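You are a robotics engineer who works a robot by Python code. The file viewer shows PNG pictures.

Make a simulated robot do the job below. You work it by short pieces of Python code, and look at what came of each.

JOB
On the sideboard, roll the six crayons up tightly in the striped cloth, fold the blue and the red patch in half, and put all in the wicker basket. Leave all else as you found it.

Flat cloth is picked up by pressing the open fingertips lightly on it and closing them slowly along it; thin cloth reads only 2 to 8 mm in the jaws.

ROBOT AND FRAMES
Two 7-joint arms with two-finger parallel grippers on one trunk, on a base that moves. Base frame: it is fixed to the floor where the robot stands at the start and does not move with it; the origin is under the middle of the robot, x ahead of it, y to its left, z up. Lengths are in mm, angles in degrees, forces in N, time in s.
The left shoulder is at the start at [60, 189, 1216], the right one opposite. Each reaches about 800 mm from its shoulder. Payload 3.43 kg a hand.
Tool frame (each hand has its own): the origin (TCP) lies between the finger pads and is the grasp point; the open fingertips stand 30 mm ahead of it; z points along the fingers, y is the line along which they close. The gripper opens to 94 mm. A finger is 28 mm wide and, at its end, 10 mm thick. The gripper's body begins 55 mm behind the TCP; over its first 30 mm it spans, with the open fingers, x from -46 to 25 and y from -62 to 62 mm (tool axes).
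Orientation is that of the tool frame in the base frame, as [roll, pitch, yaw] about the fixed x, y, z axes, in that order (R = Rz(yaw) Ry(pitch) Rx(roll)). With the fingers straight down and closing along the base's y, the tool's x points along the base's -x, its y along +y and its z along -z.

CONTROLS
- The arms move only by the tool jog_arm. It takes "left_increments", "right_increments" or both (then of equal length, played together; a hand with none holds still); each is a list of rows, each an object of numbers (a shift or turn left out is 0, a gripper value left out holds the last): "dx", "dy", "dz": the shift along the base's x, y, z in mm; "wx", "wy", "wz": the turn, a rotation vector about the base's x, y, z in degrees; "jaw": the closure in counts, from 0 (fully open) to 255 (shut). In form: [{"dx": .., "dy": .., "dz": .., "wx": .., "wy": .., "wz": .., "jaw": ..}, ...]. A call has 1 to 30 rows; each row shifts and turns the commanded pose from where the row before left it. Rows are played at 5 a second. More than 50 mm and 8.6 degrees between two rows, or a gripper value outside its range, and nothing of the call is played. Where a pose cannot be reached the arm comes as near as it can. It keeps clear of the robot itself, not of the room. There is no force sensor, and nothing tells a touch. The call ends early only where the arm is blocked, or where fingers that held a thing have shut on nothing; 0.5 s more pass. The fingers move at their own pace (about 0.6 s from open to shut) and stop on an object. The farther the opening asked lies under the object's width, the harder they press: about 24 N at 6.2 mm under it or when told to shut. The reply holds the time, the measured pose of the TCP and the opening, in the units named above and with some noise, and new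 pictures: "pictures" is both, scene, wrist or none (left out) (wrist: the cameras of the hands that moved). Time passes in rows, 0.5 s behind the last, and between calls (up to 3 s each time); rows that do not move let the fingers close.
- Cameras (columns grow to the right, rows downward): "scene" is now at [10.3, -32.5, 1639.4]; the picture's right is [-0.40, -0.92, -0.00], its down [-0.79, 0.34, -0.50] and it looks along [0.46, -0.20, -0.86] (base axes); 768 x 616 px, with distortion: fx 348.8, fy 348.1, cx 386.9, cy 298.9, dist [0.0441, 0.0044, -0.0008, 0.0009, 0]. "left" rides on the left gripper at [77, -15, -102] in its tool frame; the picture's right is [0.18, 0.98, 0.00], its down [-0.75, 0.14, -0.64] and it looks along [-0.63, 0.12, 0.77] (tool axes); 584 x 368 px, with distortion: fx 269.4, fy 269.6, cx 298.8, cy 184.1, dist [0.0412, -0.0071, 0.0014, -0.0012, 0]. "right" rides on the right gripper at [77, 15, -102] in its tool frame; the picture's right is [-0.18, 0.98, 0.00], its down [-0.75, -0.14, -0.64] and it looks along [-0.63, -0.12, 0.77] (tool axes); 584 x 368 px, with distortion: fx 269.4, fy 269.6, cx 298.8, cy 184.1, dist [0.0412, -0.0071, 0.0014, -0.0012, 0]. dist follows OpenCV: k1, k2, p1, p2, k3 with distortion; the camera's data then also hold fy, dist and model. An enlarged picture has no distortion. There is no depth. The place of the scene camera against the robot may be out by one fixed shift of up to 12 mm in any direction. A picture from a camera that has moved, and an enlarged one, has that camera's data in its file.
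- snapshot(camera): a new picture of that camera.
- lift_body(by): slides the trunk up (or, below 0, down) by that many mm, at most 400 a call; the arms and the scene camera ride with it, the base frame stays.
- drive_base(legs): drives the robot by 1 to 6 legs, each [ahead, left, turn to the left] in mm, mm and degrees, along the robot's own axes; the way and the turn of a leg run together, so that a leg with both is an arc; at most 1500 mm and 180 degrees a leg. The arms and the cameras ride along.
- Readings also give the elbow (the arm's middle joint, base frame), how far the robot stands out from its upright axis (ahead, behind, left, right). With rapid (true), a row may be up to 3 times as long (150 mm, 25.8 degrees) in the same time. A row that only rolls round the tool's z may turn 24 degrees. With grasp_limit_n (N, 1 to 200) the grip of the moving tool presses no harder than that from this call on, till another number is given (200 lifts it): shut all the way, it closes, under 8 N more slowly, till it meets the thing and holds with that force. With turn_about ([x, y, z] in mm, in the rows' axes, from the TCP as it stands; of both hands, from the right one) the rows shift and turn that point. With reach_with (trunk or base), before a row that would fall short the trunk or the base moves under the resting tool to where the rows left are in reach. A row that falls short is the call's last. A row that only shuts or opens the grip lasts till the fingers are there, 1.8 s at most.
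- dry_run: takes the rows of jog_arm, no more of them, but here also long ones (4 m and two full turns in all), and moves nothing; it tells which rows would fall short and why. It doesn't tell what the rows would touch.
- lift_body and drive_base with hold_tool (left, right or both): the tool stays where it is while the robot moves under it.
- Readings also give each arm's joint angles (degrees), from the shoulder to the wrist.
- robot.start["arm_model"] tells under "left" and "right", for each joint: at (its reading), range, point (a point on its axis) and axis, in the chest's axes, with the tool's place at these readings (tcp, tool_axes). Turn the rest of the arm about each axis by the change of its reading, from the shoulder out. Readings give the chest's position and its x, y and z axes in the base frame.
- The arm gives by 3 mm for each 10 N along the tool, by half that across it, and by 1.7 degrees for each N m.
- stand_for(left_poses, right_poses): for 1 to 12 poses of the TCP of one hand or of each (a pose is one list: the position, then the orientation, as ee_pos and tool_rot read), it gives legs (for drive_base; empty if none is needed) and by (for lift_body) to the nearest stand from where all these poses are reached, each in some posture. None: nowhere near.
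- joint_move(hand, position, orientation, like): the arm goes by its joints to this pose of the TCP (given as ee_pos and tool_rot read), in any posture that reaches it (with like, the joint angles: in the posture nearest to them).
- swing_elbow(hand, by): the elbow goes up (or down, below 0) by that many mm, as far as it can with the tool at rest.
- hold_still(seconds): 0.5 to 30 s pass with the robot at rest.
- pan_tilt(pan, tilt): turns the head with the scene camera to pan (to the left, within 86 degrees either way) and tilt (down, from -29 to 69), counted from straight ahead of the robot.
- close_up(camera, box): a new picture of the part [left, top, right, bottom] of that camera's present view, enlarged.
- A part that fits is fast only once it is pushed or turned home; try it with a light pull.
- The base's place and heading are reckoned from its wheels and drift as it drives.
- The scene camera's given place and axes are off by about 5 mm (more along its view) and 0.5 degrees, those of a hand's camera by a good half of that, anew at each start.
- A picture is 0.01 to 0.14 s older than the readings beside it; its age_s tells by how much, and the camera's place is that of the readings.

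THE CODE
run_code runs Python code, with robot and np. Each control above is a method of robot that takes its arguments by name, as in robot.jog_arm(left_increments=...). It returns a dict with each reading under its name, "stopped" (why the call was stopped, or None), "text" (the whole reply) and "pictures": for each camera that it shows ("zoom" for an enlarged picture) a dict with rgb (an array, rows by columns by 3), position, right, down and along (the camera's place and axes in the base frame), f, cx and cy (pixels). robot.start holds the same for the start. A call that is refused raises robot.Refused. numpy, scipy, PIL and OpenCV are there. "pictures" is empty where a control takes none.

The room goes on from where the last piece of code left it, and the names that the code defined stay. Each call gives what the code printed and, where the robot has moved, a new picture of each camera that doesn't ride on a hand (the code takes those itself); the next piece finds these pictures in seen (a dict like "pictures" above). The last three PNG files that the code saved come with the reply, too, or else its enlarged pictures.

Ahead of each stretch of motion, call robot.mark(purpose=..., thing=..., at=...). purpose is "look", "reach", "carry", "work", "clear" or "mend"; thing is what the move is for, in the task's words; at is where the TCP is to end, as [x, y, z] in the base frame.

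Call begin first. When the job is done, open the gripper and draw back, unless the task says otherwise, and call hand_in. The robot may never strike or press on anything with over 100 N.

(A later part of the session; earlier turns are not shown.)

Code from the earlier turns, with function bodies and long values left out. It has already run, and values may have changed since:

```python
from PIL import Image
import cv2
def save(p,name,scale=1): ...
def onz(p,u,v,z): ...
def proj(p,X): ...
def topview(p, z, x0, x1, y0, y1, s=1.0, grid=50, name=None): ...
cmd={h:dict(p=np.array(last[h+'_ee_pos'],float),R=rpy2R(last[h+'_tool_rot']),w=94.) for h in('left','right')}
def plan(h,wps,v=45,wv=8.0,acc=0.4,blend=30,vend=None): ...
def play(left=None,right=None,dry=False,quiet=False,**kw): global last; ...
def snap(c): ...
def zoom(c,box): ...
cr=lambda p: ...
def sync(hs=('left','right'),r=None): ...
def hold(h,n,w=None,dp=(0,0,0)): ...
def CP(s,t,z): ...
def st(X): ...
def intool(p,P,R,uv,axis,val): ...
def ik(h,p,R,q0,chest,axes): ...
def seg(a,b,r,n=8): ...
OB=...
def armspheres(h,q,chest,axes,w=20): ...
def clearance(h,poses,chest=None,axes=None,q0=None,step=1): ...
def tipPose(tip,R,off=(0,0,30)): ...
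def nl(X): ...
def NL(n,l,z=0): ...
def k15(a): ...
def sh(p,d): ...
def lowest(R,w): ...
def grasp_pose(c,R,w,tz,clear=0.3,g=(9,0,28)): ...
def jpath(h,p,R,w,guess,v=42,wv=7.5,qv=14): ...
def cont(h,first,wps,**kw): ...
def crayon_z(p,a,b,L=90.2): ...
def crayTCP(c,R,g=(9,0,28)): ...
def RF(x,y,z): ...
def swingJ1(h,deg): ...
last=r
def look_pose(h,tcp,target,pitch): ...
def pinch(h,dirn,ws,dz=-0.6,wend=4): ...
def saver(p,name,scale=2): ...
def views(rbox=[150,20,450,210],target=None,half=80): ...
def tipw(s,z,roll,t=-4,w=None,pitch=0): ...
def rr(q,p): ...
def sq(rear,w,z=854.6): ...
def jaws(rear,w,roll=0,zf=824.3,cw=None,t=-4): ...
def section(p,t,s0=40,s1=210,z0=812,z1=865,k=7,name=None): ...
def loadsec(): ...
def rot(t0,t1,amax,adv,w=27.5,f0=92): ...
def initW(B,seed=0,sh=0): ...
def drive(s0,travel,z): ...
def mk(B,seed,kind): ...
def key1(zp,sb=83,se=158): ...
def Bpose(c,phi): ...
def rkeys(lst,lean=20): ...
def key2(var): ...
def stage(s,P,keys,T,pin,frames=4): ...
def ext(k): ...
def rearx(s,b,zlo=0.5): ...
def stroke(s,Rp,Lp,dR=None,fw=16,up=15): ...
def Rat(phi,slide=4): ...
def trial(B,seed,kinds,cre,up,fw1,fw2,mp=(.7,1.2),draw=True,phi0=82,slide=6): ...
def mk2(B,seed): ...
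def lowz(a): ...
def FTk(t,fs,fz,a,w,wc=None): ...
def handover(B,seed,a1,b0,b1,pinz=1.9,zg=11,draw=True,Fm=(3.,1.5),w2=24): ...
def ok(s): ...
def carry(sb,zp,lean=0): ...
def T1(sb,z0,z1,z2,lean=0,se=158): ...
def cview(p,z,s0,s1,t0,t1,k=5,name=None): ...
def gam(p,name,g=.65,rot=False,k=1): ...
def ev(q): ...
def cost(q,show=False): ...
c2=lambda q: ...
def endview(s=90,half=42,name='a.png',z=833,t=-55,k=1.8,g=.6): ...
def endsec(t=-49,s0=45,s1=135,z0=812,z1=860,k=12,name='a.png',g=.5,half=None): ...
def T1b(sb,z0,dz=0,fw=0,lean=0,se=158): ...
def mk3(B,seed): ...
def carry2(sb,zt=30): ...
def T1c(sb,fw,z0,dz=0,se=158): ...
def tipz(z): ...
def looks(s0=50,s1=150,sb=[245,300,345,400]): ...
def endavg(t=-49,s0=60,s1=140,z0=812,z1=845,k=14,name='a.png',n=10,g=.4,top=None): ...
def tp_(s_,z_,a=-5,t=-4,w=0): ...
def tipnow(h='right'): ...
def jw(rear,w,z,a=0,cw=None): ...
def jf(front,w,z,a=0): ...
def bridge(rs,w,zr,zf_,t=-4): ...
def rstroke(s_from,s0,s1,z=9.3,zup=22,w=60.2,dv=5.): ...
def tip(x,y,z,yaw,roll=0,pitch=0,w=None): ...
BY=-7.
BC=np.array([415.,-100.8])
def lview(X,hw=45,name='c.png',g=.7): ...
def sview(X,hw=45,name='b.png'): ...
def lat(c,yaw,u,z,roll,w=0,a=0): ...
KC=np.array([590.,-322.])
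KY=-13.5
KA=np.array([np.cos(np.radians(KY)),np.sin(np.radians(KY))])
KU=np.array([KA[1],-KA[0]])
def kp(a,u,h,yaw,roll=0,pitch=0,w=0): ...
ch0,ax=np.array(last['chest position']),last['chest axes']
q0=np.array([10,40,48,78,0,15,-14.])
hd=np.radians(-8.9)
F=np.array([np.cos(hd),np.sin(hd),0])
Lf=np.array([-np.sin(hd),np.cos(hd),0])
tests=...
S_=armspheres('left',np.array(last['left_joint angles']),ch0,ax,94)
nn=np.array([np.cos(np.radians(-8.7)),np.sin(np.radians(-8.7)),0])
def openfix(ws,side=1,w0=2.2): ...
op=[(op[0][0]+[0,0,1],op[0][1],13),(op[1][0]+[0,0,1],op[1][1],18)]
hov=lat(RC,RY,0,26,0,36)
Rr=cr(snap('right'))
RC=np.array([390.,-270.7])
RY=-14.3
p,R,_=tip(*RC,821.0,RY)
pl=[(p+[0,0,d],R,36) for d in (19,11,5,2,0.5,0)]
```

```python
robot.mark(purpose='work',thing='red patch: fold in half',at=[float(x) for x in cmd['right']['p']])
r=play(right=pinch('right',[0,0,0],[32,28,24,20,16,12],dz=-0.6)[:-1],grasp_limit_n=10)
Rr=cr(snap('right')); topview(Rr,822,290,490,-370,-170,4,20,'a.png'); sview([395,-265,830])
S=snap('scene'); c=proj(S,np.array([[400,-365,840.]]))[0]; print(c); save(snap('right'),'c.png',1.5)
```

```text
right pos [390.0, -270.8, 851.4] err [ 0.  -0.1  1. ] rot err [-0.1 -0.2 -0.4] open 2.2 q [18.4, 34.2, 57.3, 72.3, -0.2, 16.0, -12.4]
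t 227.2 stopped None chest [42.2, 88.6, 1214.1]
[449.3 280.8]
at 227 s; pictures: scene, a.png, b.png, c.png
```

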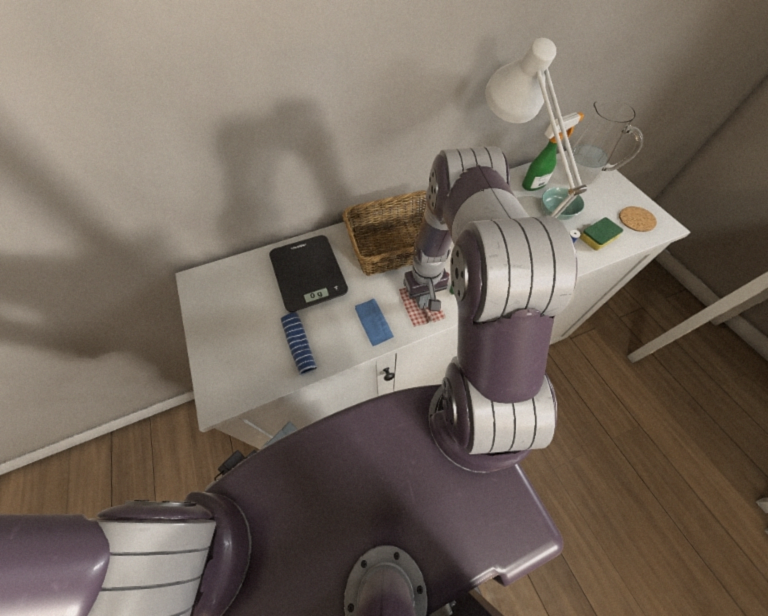

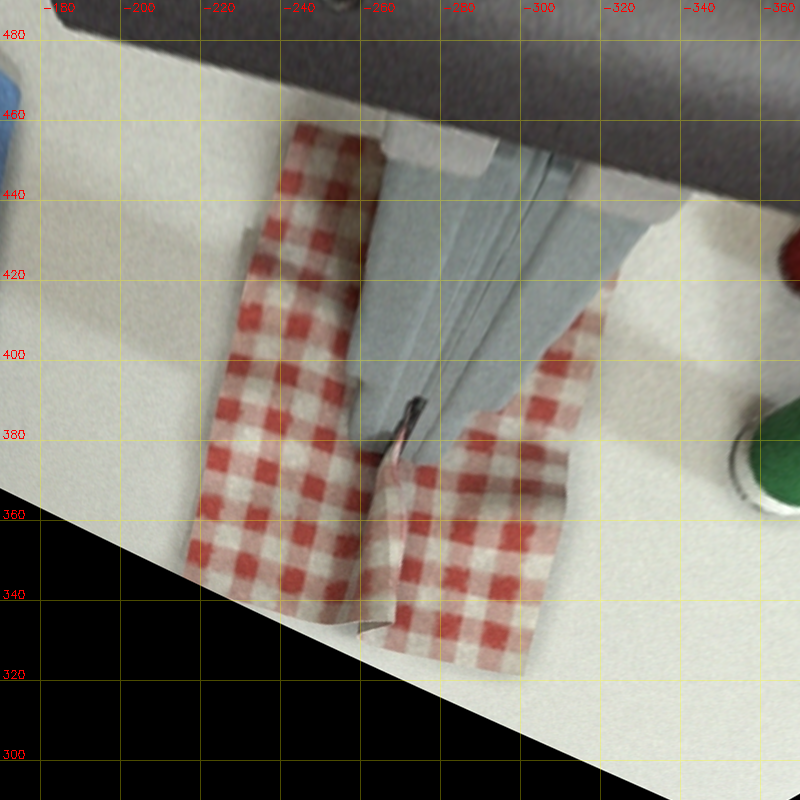

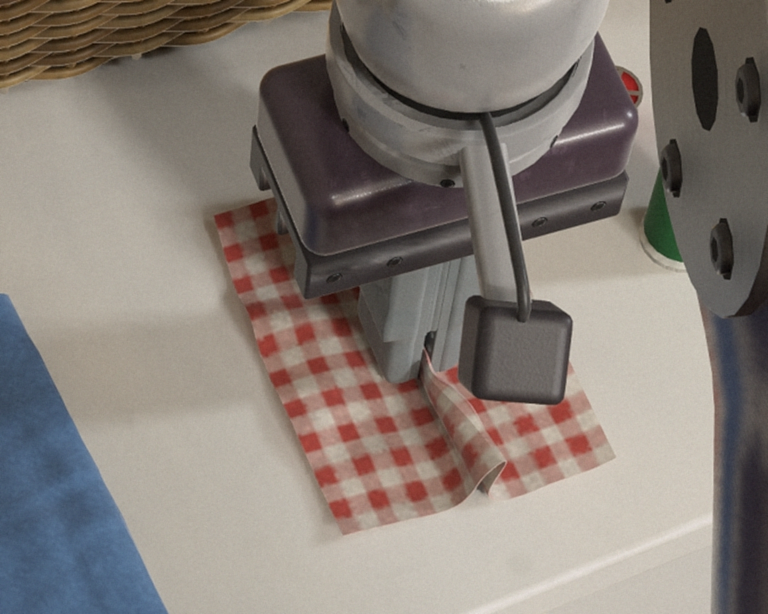

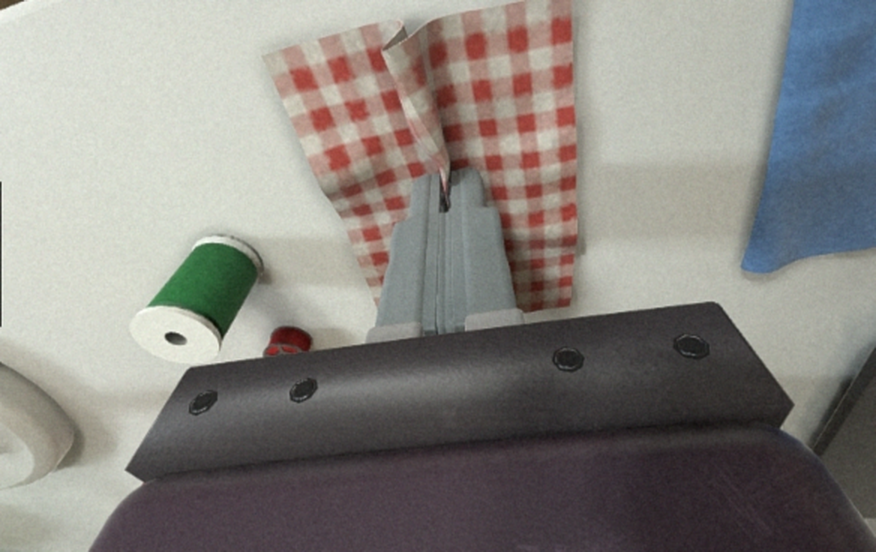

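```python
Rr=cr(snap('right'))
for z in (850,855,860,865): print(z,np.round(onz(Rr,176/1.5,338/1.5,z)))
print(np.round(onz(Rr,226/1.5,262/1.5,822)))
OB['spool']=[(np.array([375,-367,z]),15) for z in (830,840,850)]+[(np.array([423,-372,828.]),11)]
up=[lat(RC,RY,-2,22,0),lat(RC,RY,-22,52,6),lat(RC,RY,-72,58,36,a=6)]
dn=[lat(RC,RY,-66,44,38,a=6),lat(RC,RY,-52,32,38,a=6),lat(RC,RY,-35,17,38,a=6),lat(RC,RY,-24,8.5,38,a=6)]
def bodypts(pose):
    p,R,w=pose; return np.array([p+R@np.array([x,y,z]) for x in (-46,-20,0,25) for y in(-46,-23,0,23,46) for z in(-55,-70,-85,-110)])
for q_ in dn+[lat(RC,RY,-8,28,38,18,a=6)]:
    B=bodypts(q_); d=np.hypot(B[:,0]-375,B[:,1]+367); m=d<30; print(np.round(q_[0]), 'lowest body point near spool', np.round(B[m,2].min()) if m.any() else None)
robot.mark(purpose='work',thing='red patch: fold in half',at=[float(x) for x in up[-1][0]])
pl=plan('right',up,v=18,wv=6,blend=12); print(len(pl))
r=play(right=pl)
lview([412,-200,855],45,'c.png',1.2); sview([410,-200,850]); save(snap('right'),'a.png',1.5)
```

```text
850 [ 383. -385.  850.]
855 [ 380. -378.  855.]
860 [ 377. -371.  860.]
865 [ 374. -364.  865.]
[ 375. -367.  822.]
[ 408. -226.  888.] lowest body point near spool None
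[ 404. -240.  876.] lowest body point near spool 935.0
[ 400. -256.  861.] lowest body point near spool 900.0
[ 397. -267.  853.] lowest body point near spool 880.0
[ 393. -282.  872.] lowest body point near spool 887.0
10
right pos [409.0, -220.2, 903.2] err [-0.2 -0.7  0.1] rot err [ 0.1  0.4 -0. ] open 1.9 q [27.9, 33.5, 59.3, 63.8, 45.6, 49.3, -60.6]
t 229.5 stopped None chest [42.4, 88.0, 1214.1]
at 232 s; pictures: scene, c.png, b.png, a.png
```

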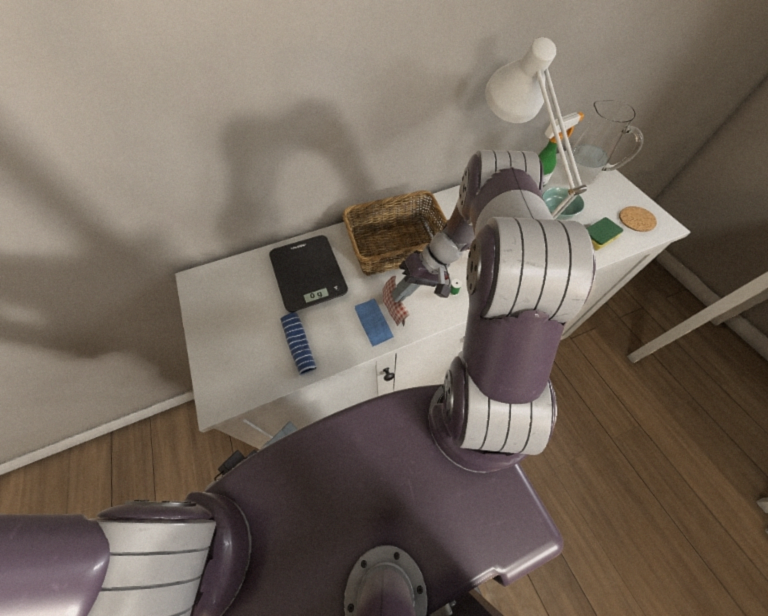

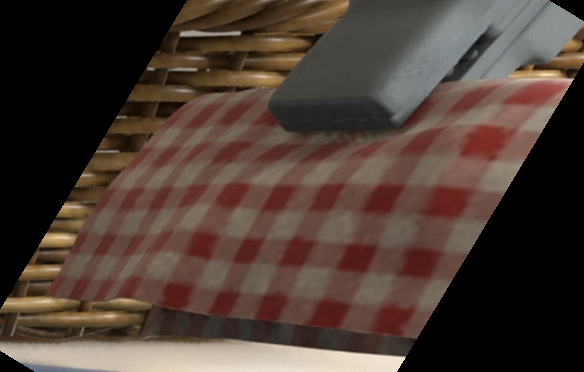

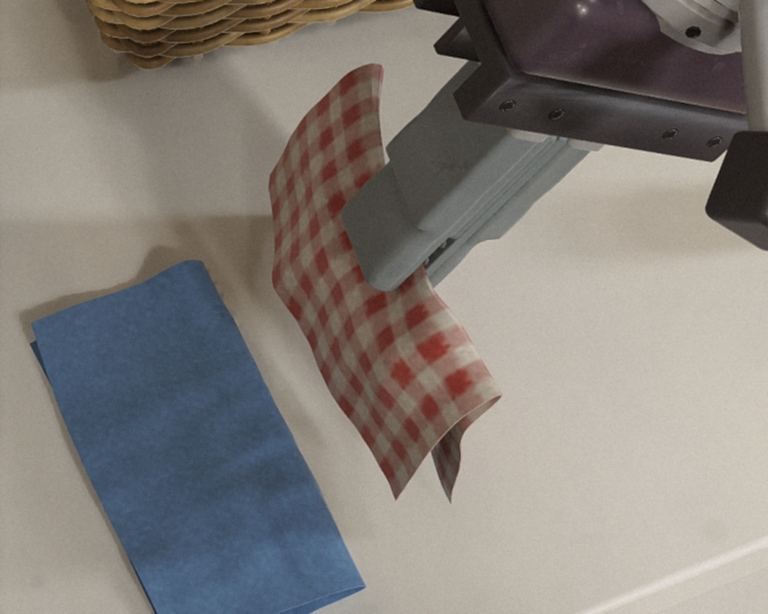

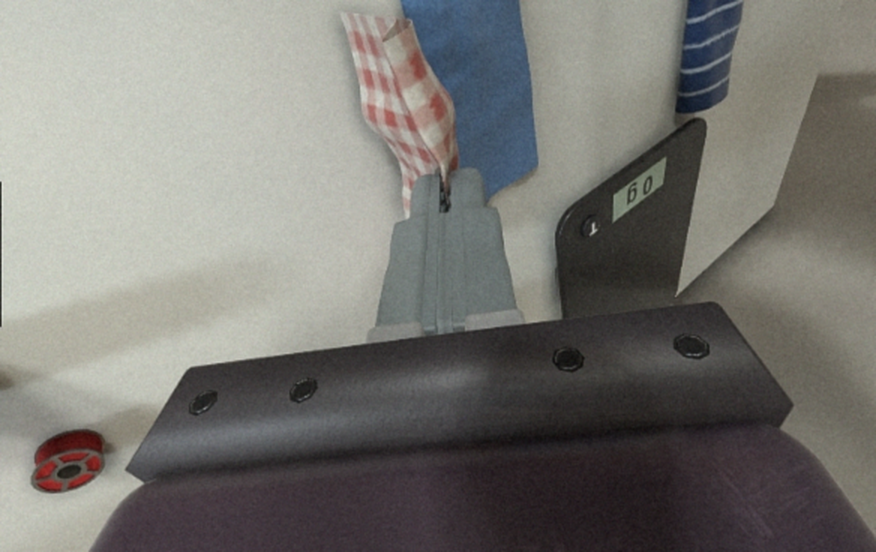

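```python
dn=[lat(RC,RY,-67,47,38,a=6),lat(RC,RY,-50,36,38,a=6),lat(RC,RY,-33,19,38,a=6),lat(RC,RY,-23,8,38,a=6)]
robot.mark(purpose='work',thing='red patch: fold in half',at=[float(x) for x in dn[-1][0]])
pl=plan('right',dn,v=9,wv=6,blend=6); print(len(pl))
r=play(right=pl)
sview([405,-200,830]); save(snap('right'),'a.png',1.5)
```

```text
10
right pos [396.7, -269.0, 852.2] err [-0.2 -1.2 -0.2] rot err [0.  0.4 0. ] open 1.9 q [35.1, 50.3, 52.1, 54.5, 41.8, 52.8, -64.1]
t 234.8 stopped None chest [42.6, 87.5, 1215.7]
at 235 s; pictures: scene, b.png, a.png
```

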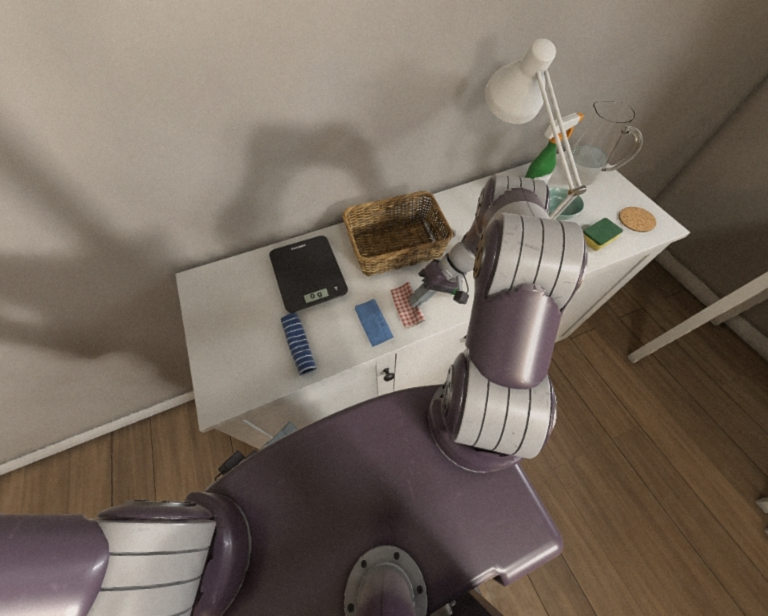

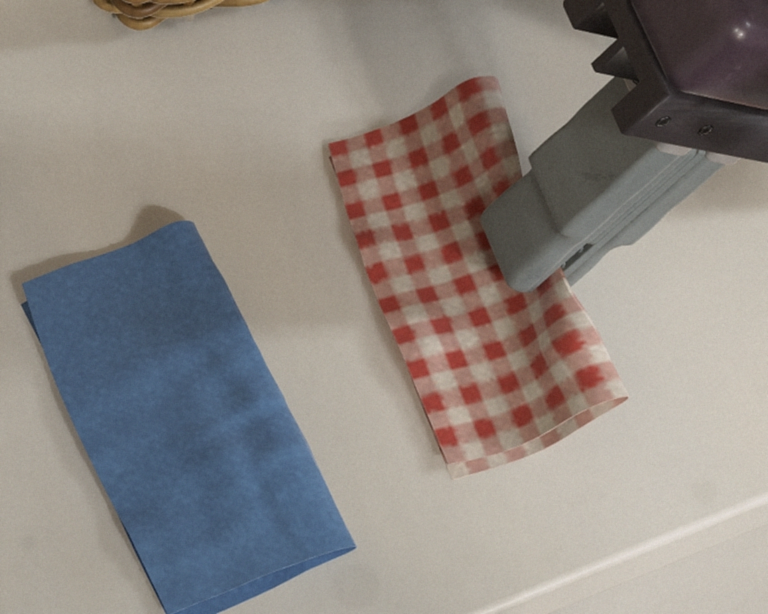

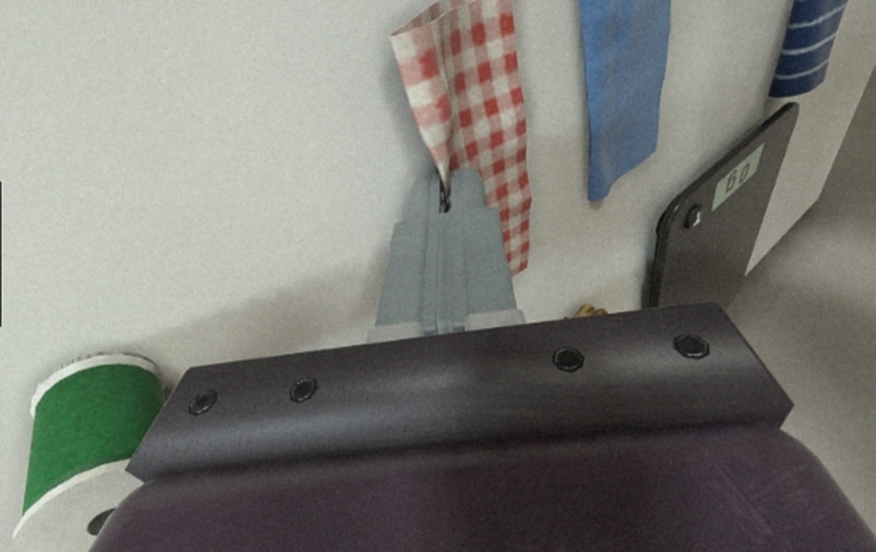

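```python
Z=sview([405,-190,825],55,'b.png'); topview(Z,825,320,500,-290,-80,4.5,20,'a.png')
S=snap('scene'); c=proj(S,np.array([[589,-320,880.]]))[0]; ZB=zoom('scene',[c[0]-65,c[1]-52,c[0]+65,c[1]+52]); topview(ZB,918,440,740,-490,-150,2.6,20,'c.png')
```

```text
at 235 s; pictures: b.png, a.png, c.png
```

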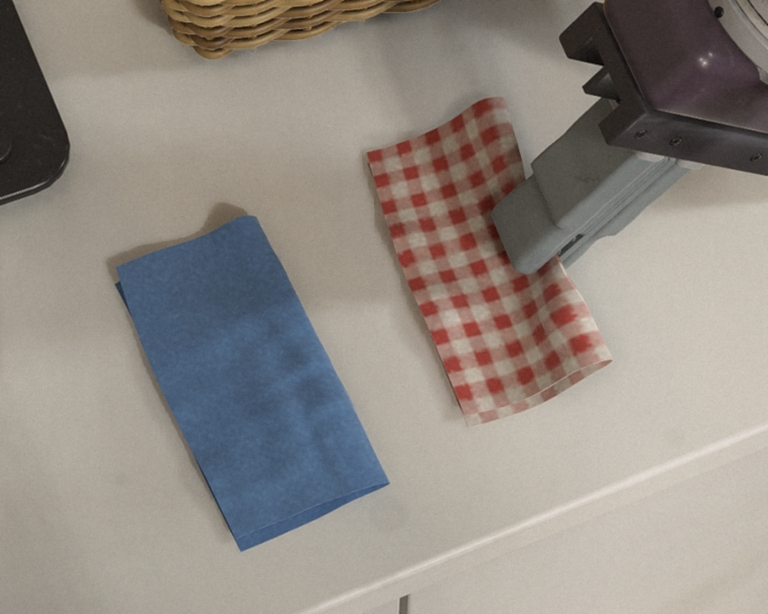

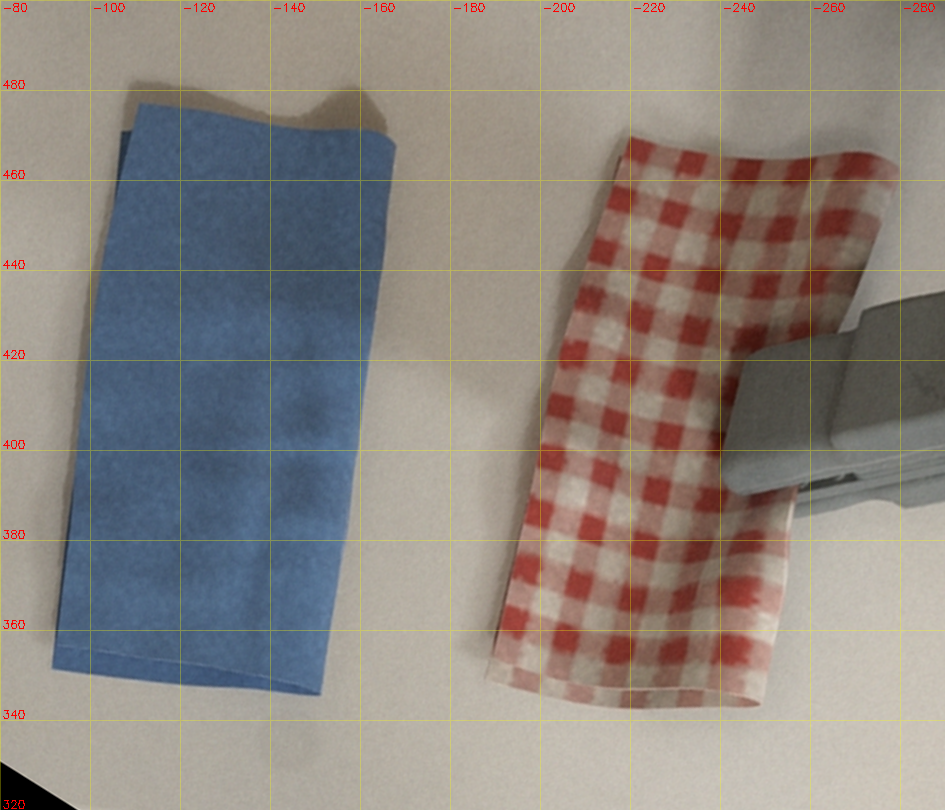

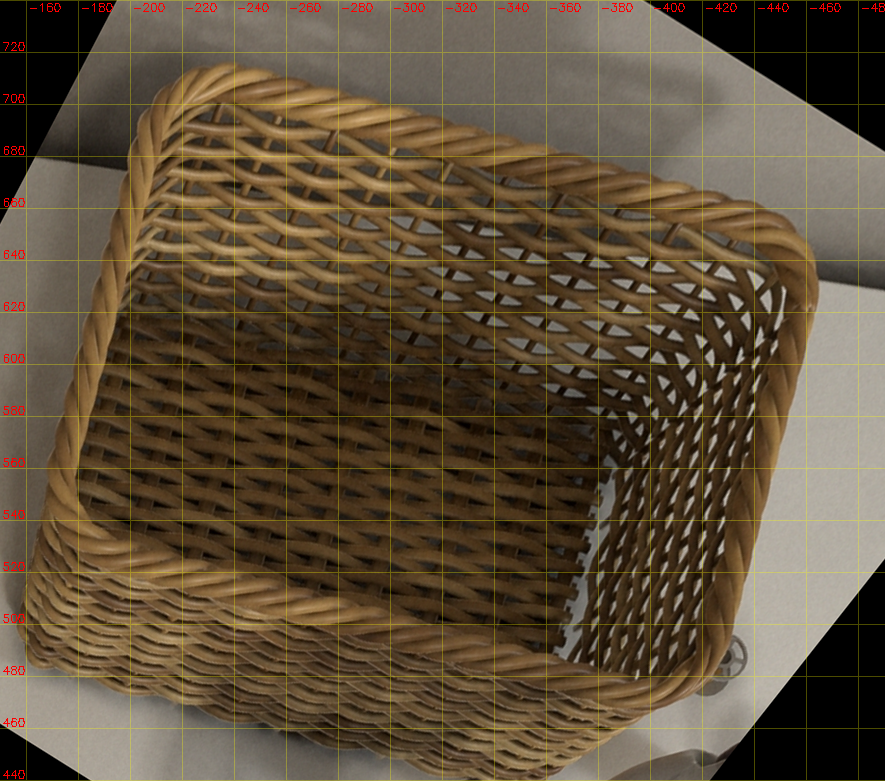

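```python
B2=np.array([409.,-147.5]); B2Y=-7.7
op=openfix([13,18]); op=[(op[0][0]+[0,0,1],op[0][1],13),(op[1][0]+[0,0,1],op[1][1],18)]
hov=lat(B2,B2Y,0,26,0,24)
robot.mark(purpose='clear',thing='red patch',at=[float(x) for x in lat(RC,RY,-10,36,30,18,a=6)[0]])
r=play(right=op,quiet=True)
pl=plan('right',[lat(RC,RY,-17,22,37,18,a=6),lat(RC,RY,-10,42,28,18,a=6),lat(B2,B2Y,25,44,4,24),hov],v=20,wv=6.5,blend=10); print(len(pl))
robot.mark(purpose='reach',thing='blue patch',at=[float(x) for x in hov[0]])
r=play(right=pl)
Rr=cr(snap('right')); topview(Rr,824,320,500,-290,-80,4.5,10,'a.png'); sview([405,-200,830],50)
```

```text
11
right pos [408.9, -147.4, 876.6] err [-0.1  0.1 -0.2] rot err [ 0.1 -0.  -0.1] open 23.5 q [-2.0, 32.3, 49.3, 86.1, 0.4, 12.3, 0.5]
t 238.3 stopped None chest [42.8, 88.7, 1215.7]
at 238 s; pictures: scene, a.png, b.png
```

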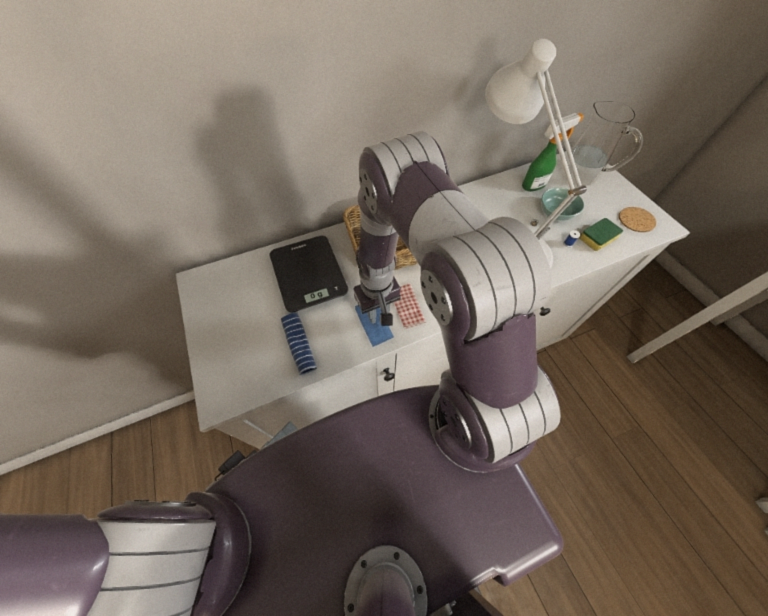

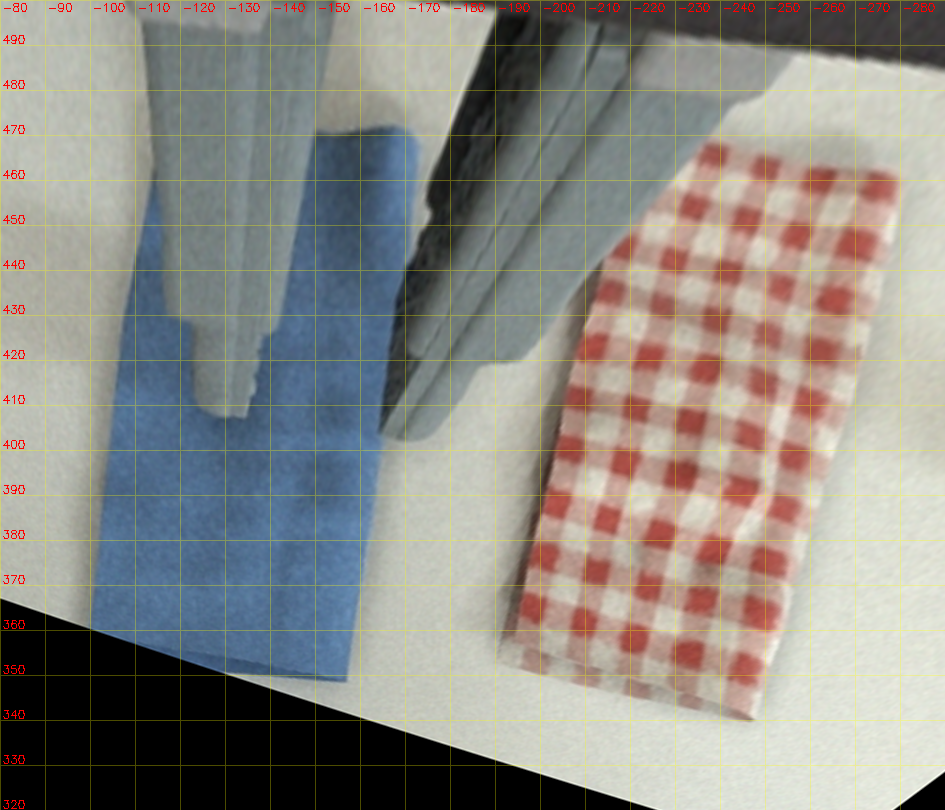

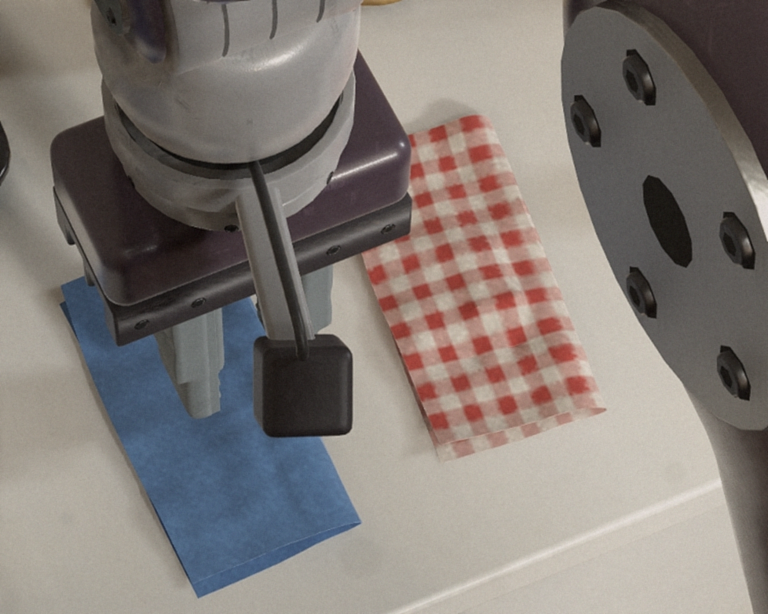

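```python
B2=np.array([409.,-148.2])
p,R,_=tip(*B2,821.4,B2Y)
robot.mark(purpose='reach',thing='blue patch',at=[float(x) for x in p])
r=play(right=[(p+[0,0,d],R,24) for d in (19,11,5,2,0.5,0)],grasp_limit_n=10)
if r['right_ee_pos'][2]-p[2]>0.3:
    r=play(right=pinch('right',R[:,1],[20.5,17,13.5],dz=-0.4,wend=4.5)[:-1],grasp_limit_n=10)
Rr=cr(snap('right')); topview(Rr,824,330,490,-210,-70,5,10,'a.png'); lview([412,-135,830],45,'c.png',1.2); sview([409,-140,830],35)
```

```text
right pos [409.0, -148.6, 852.1] err [ 0.  -0.4  0.7] rot err [ 0.1 -0.  -0.1] open 23.8 q [-1.7, 36.9, 49.9, 82.8, 0.9, 10.4, -0.2]
t 239.6 stopped None chest [42.7, 88.8, 1215.8]
right pos [409.9, -139.6, 852.3] err [-0.4 -1.1  1.3] rot err [-0.1  0.2 -0.1] open 2.6 q [-3.4, 37.0, 49.7, 82.8, -0.3, 10.6, 2.7]
t 241.2 stopped None chest [42.6, 88.8, 1215.7]
at 241 s; pictures: scene, a.png, c.png, b.png
```

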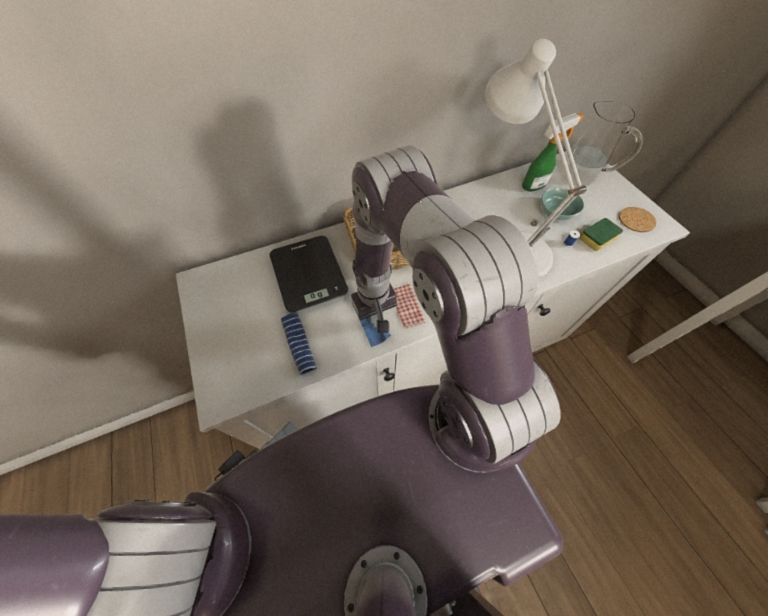

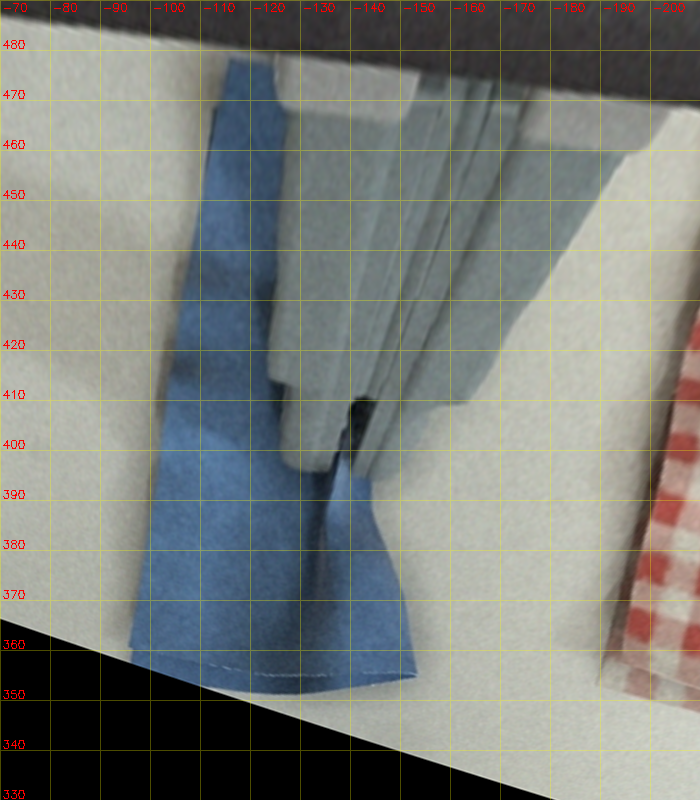

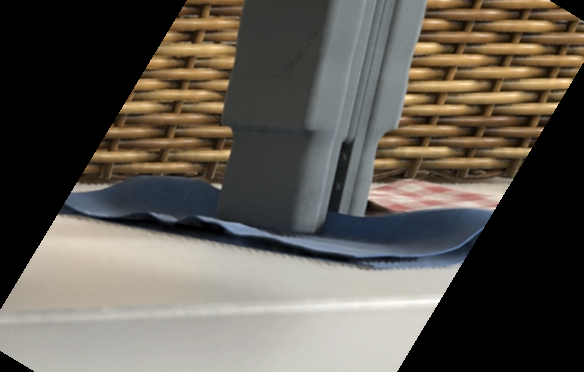

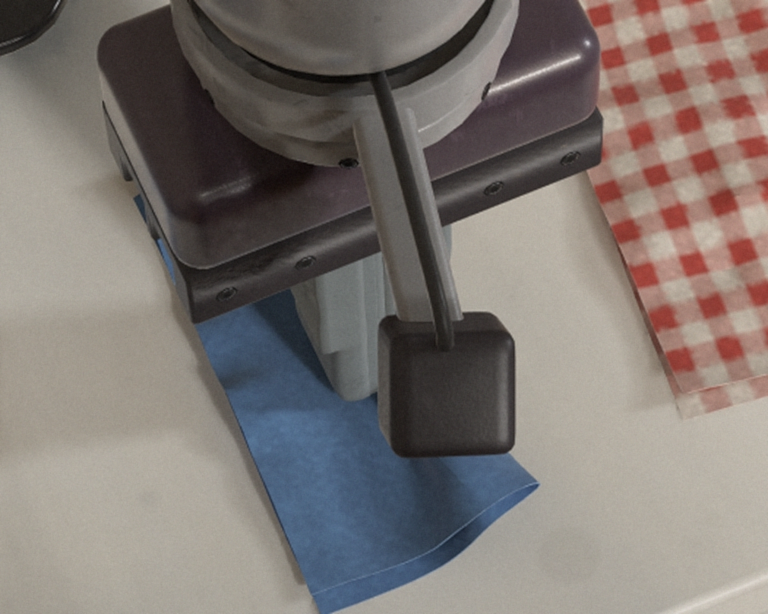

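```python
c=cmd['right']['p'].copy(); R=cmd['right']['R']
robot.mark(purpose='carry',thing='blue patch',at=[float(x) for x in kp(0,-72,0,KY)[0]])
pl=plan('right',[(c+[0,0,62],R,0)],v=16)
r=play(right=pl)
lview([412,-135,865],45,'c.png',1.2); sview([409,-140,865],35); save(snap('right'),'a.png',1.5)
```

```text
right pos [410.0, -139.0, 912.8] err [-0.3 -0.5 -0.2] rot err [-0.1  0.2 -0.1] open 3.1 q [-3.5, 26.2, 47.7, 90.3, -0.3, 16.0, 2.7]
t 242.9 stopped None chest [42.8, 88.8, 1215.7]
at 243 s; pictures: scene, c.png, b.png, a.png
```

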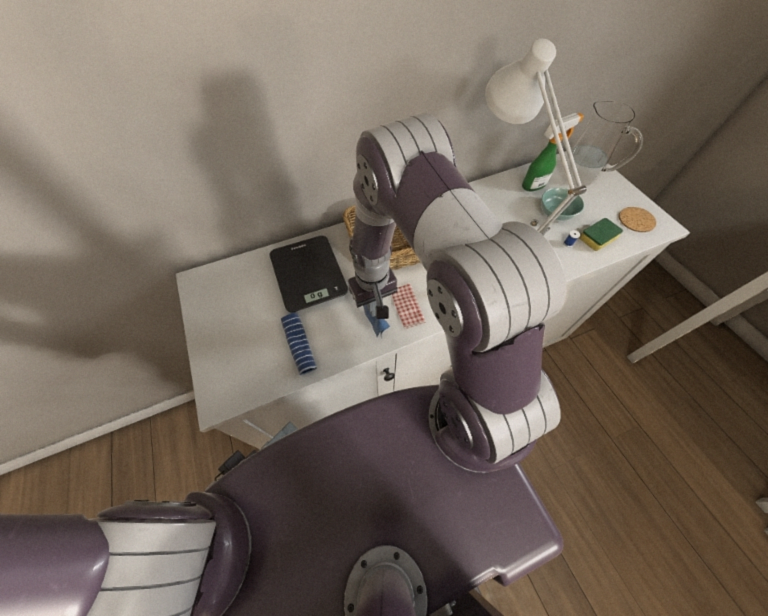

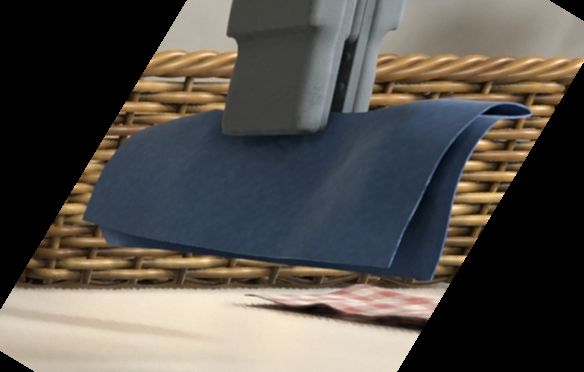

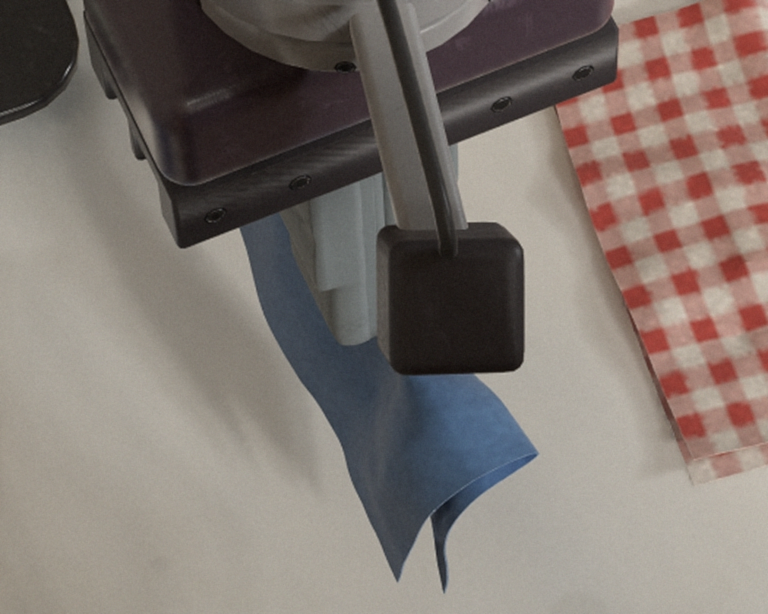

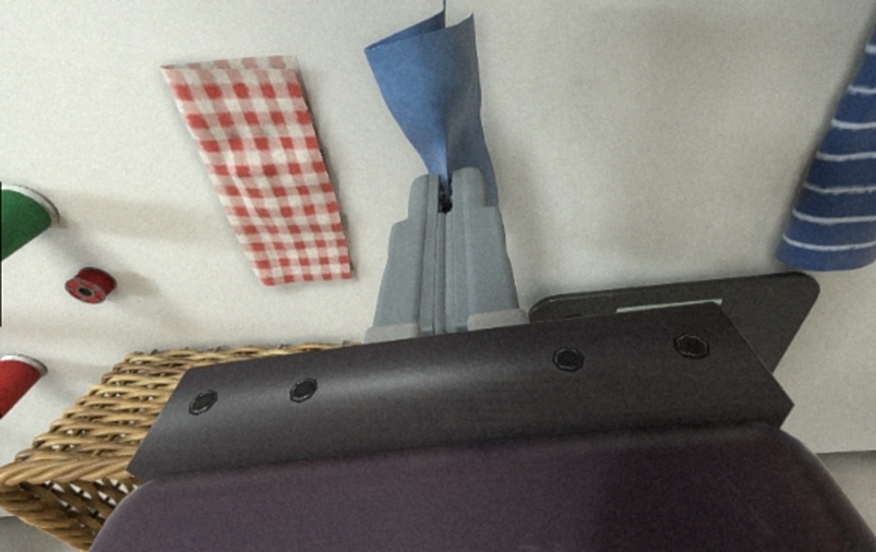

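```python
robot.mark(purpose='carry',thing='blue patch',at=[float(x) for x in kp(0,-72,0,KY)[0]])
Rpre=cr(snap('right'))
r=robot.drive_base(legs=[[12,-140,0]]); last=r; print(r['text'])
sync()
Rr=cr(snap('right')); save(snap('right'),'a.png',1.5)
topview(Rpre,824,320,520,-420,-180,3.5,20,'b.png'); topview(Rr,824,320,520,-420,-180,3.5,20,'c.png')
```

```text
t: 244.3
left_ee_pos: [262.7, 60.6, 834.0]
left_tool_rot: [-125.1, 20.2, -164.0]
left_opening: 93.6
left_joint angles: [63.5, 45.2, 87.0, 78.7, 88.1, 49.7, -152.1]
left_elbow: [239.1, 296.9, 1195.9]
right_ee_pos: [400.5, -274.2, 913.9]
right_tool_rot: [-179.7, -0.2, 172.2]
right_opening: 3.1
right_joint angles: [-3.5, 26.2, 47.6, 90.2, -0.4, 16.1, 2.8]
right_elbow: [293.0, -267.0, 1368.9]
trunk travel left (down, up): [-788.0, 202.0]
robot x, y, heading: [32.9, -51.2, -9.0]
stands out: [450.0, 230.0, 450.0, 250.0]
chest position: [32.8, -45.5, 1215.7]
chest axes: [[0.9881, -0.1537, -0.0009], [0.1537, 0.9881, -0.0033], [0.0014, 0.0031, 1.0]]
head pan, tilt: [-23.3, 59.6]
at 245 s; pictures: scene, a.png, b.png, c.png
```

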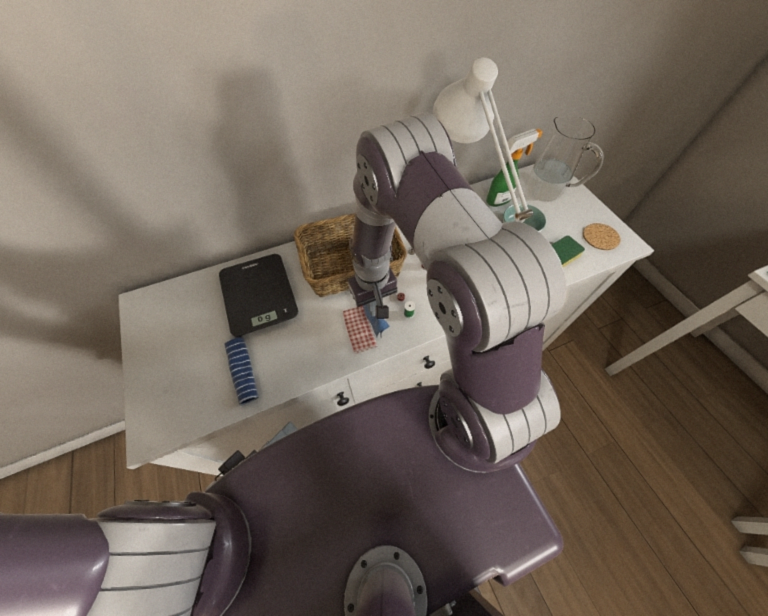

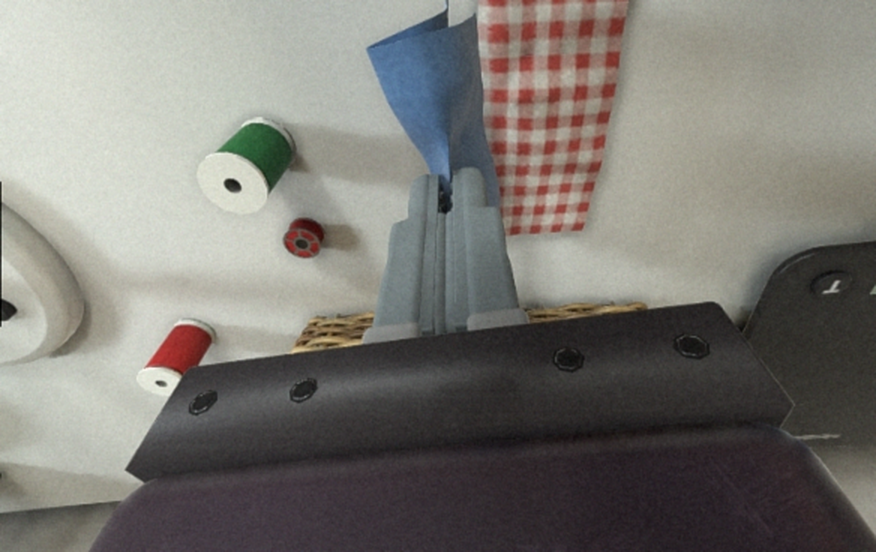

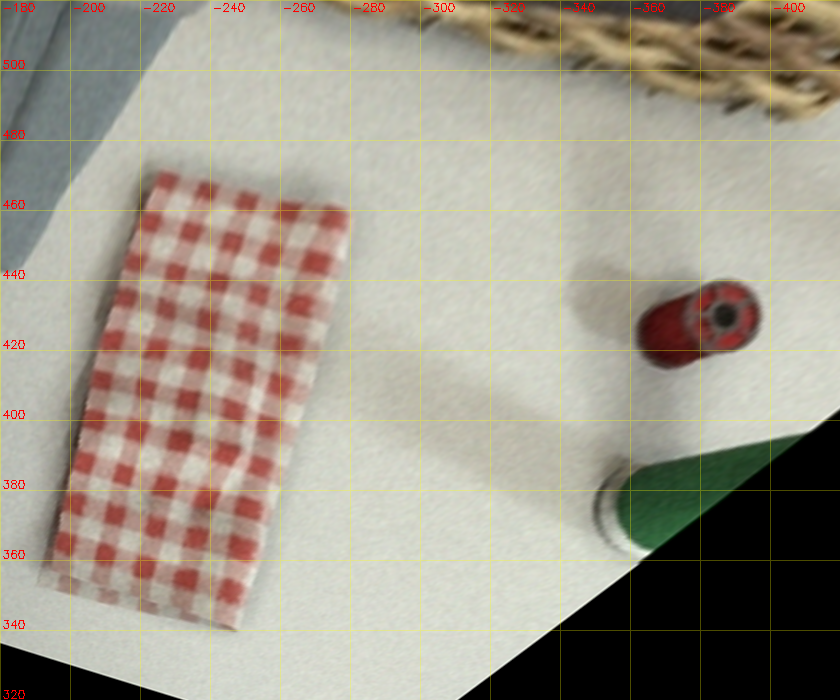

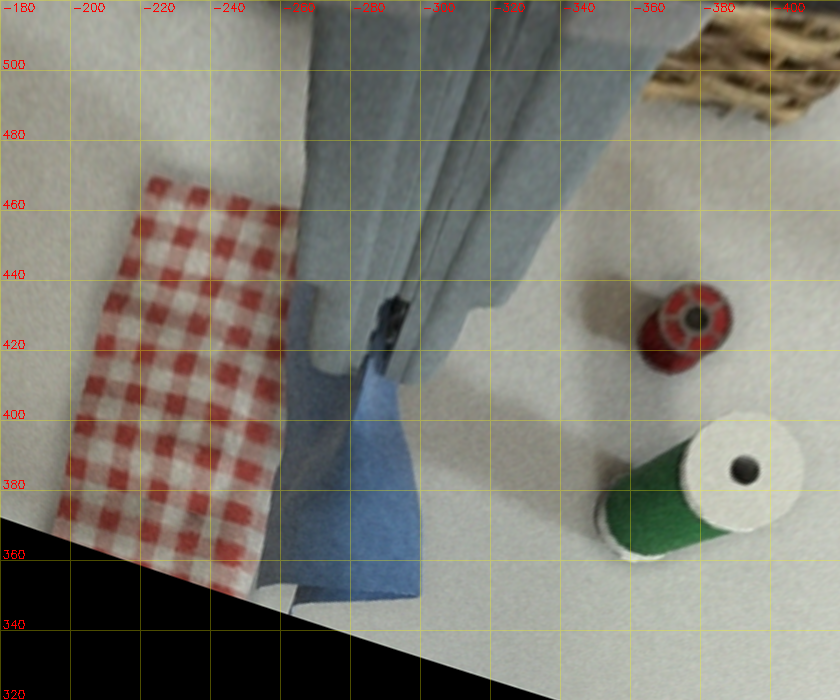

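```python
KC=np.array([589.,-322.])
c=cmd['right']['p'].copy(); cmd['right']['w']=0
wp=[tip(425,-268,972,-9,3,-3,0),tip(500,-255,996,-12,10,-8,0),kp(-8,-84,160,KY,15,-8),kp(0,-88,95,KY,18,-2),kp(0,-89,54,KY,18,0)]
pl=plan('right',wp,v=30,wv=5,blend=25); print(len(pl))
r=play(right=pl,dry=True)
print([np.round(p+R@np.array([0,0,30])).tolist() for p,R,w in pl])
clearance('right',pl,step=2)
```

```text
15
15 rows; every row is in reach
[[403.0, -274.0, 895.0], [409.0, -272.0, 916.0], [417.0, -270.0, 944.0], [429.0, -268.0, 967.0], [451.0, -263.0, 980.0], [479.0, -259.0, 989.0], [507.0, -254.0, 994.0], [535.0, -249.0, 993.0], [563.0, -245.0, 990.0], [589.0, -240.0, 985.0], [603.0, -238.0, 968.0], [607.0, -237.0, 941.0], [609.0, -236.0, 914.0], [610.0, -236.0, 891.0], [610.0, -235.0, 880.0]]
{'lamp_low': (266, 0, 26), 'lamp_up': (258, 14, 10), 'lamp_cap': (242, 12, 15), 'shade': (216, 12, 15), 'bottle': (455, 14, 15), 'rim': (63, 6, 33), 'small': (198, 0, 20), 'spool': (78, 0, 33)} q end [-1.7 67.2 19.6 43.8 24.1 49.9 -9.3]
at 245 s; pictures: scene
```

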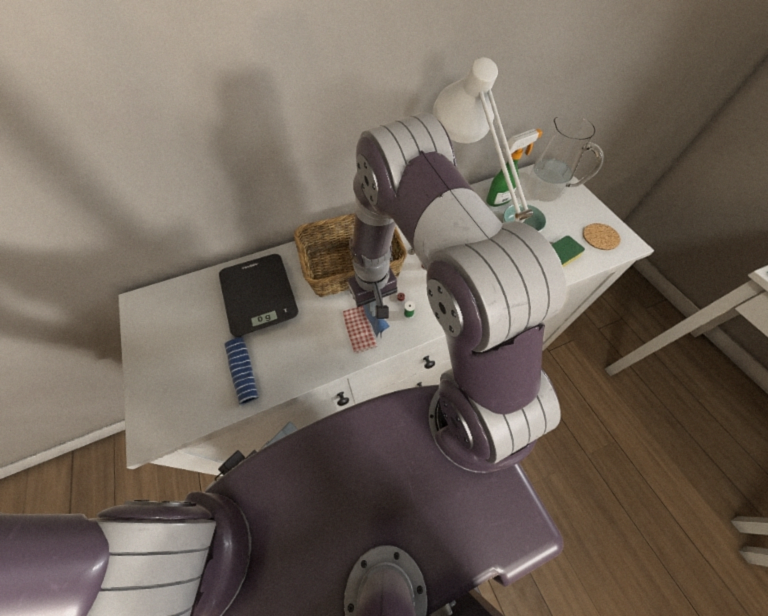

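```python
r=play(right=pl)
save(snap('right'),'a.png',1.5); sview([600,-260,880],45)
def kview(p,z,a0,a1,u0,u1,k,name,g=.7):
    A,U=np.meshgrid(np.arange(a1,a0,-1/k),np.arange(u0,u1,1/k),indexing='ij')
    X=np.concatenate([KC+A.reshape(-1,1)*KA+U.reshape(-1,1)*KU,np.full((A.size,1),z)],1); uv=proj(p,X).astype(np.float32)
    im=cv2.remap(p['rgb'],uv[:,0].reshape(A.shape),uv[:,1].reshape(A.shape),cv2.INTER_CUBIC); im=np.ascontiguousarray((255*(im/255.)**g).astype(np.uint8)); ov=im.copy()
    for a in range(int(np.ceil(a0/20))*20,int(a1)+1,20): y=int((a1-a)*k); cv2.line(ov,(0,y),(im.shape[1],y),(0,255,255),1)
    for u in range(int(np.ceil(u0/20))*20,int(u1)+1,20): x=int((u-u0)*k); cv2.line(ov,(x,0),(x,im.shape[0]),(0,255,255),1)
    im=cv2.addWeighted(ov,.35,im,.65,0)
    for a in range(int(np.ceil(a0/20))*20,int(a1)+1,20): cv2.putText(im,str(a),(2,int((a1-a)*k)-2),0,.4,(255,0,0),1)
    for u in range(int(np.ceil(u0/20))*20,int(u1)+1,20): cv2.putText(im,str(u),(int((u-u0)*k)+2,11),0,.4,(255,0,0),1)
    Image.fromarray(im).save(name)
kview(cr(snap('right')),826,-100,110,-150,140,3,'c.png')
```

```text
right pos [607.4, -247.2, 906.7] err [-0.2 -2.7 -1.8] rot err [ 0.1 -0.2  0.1] open 3.1 q [-1.9, 66.3, 20.5, 44.3, 24.2, 49.1, -9.6]
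t 248.3 stopped None chest [33.1, -49.4, 1215.8]
at 249 s; pictures: scene, a.png, b.png, c.png
```

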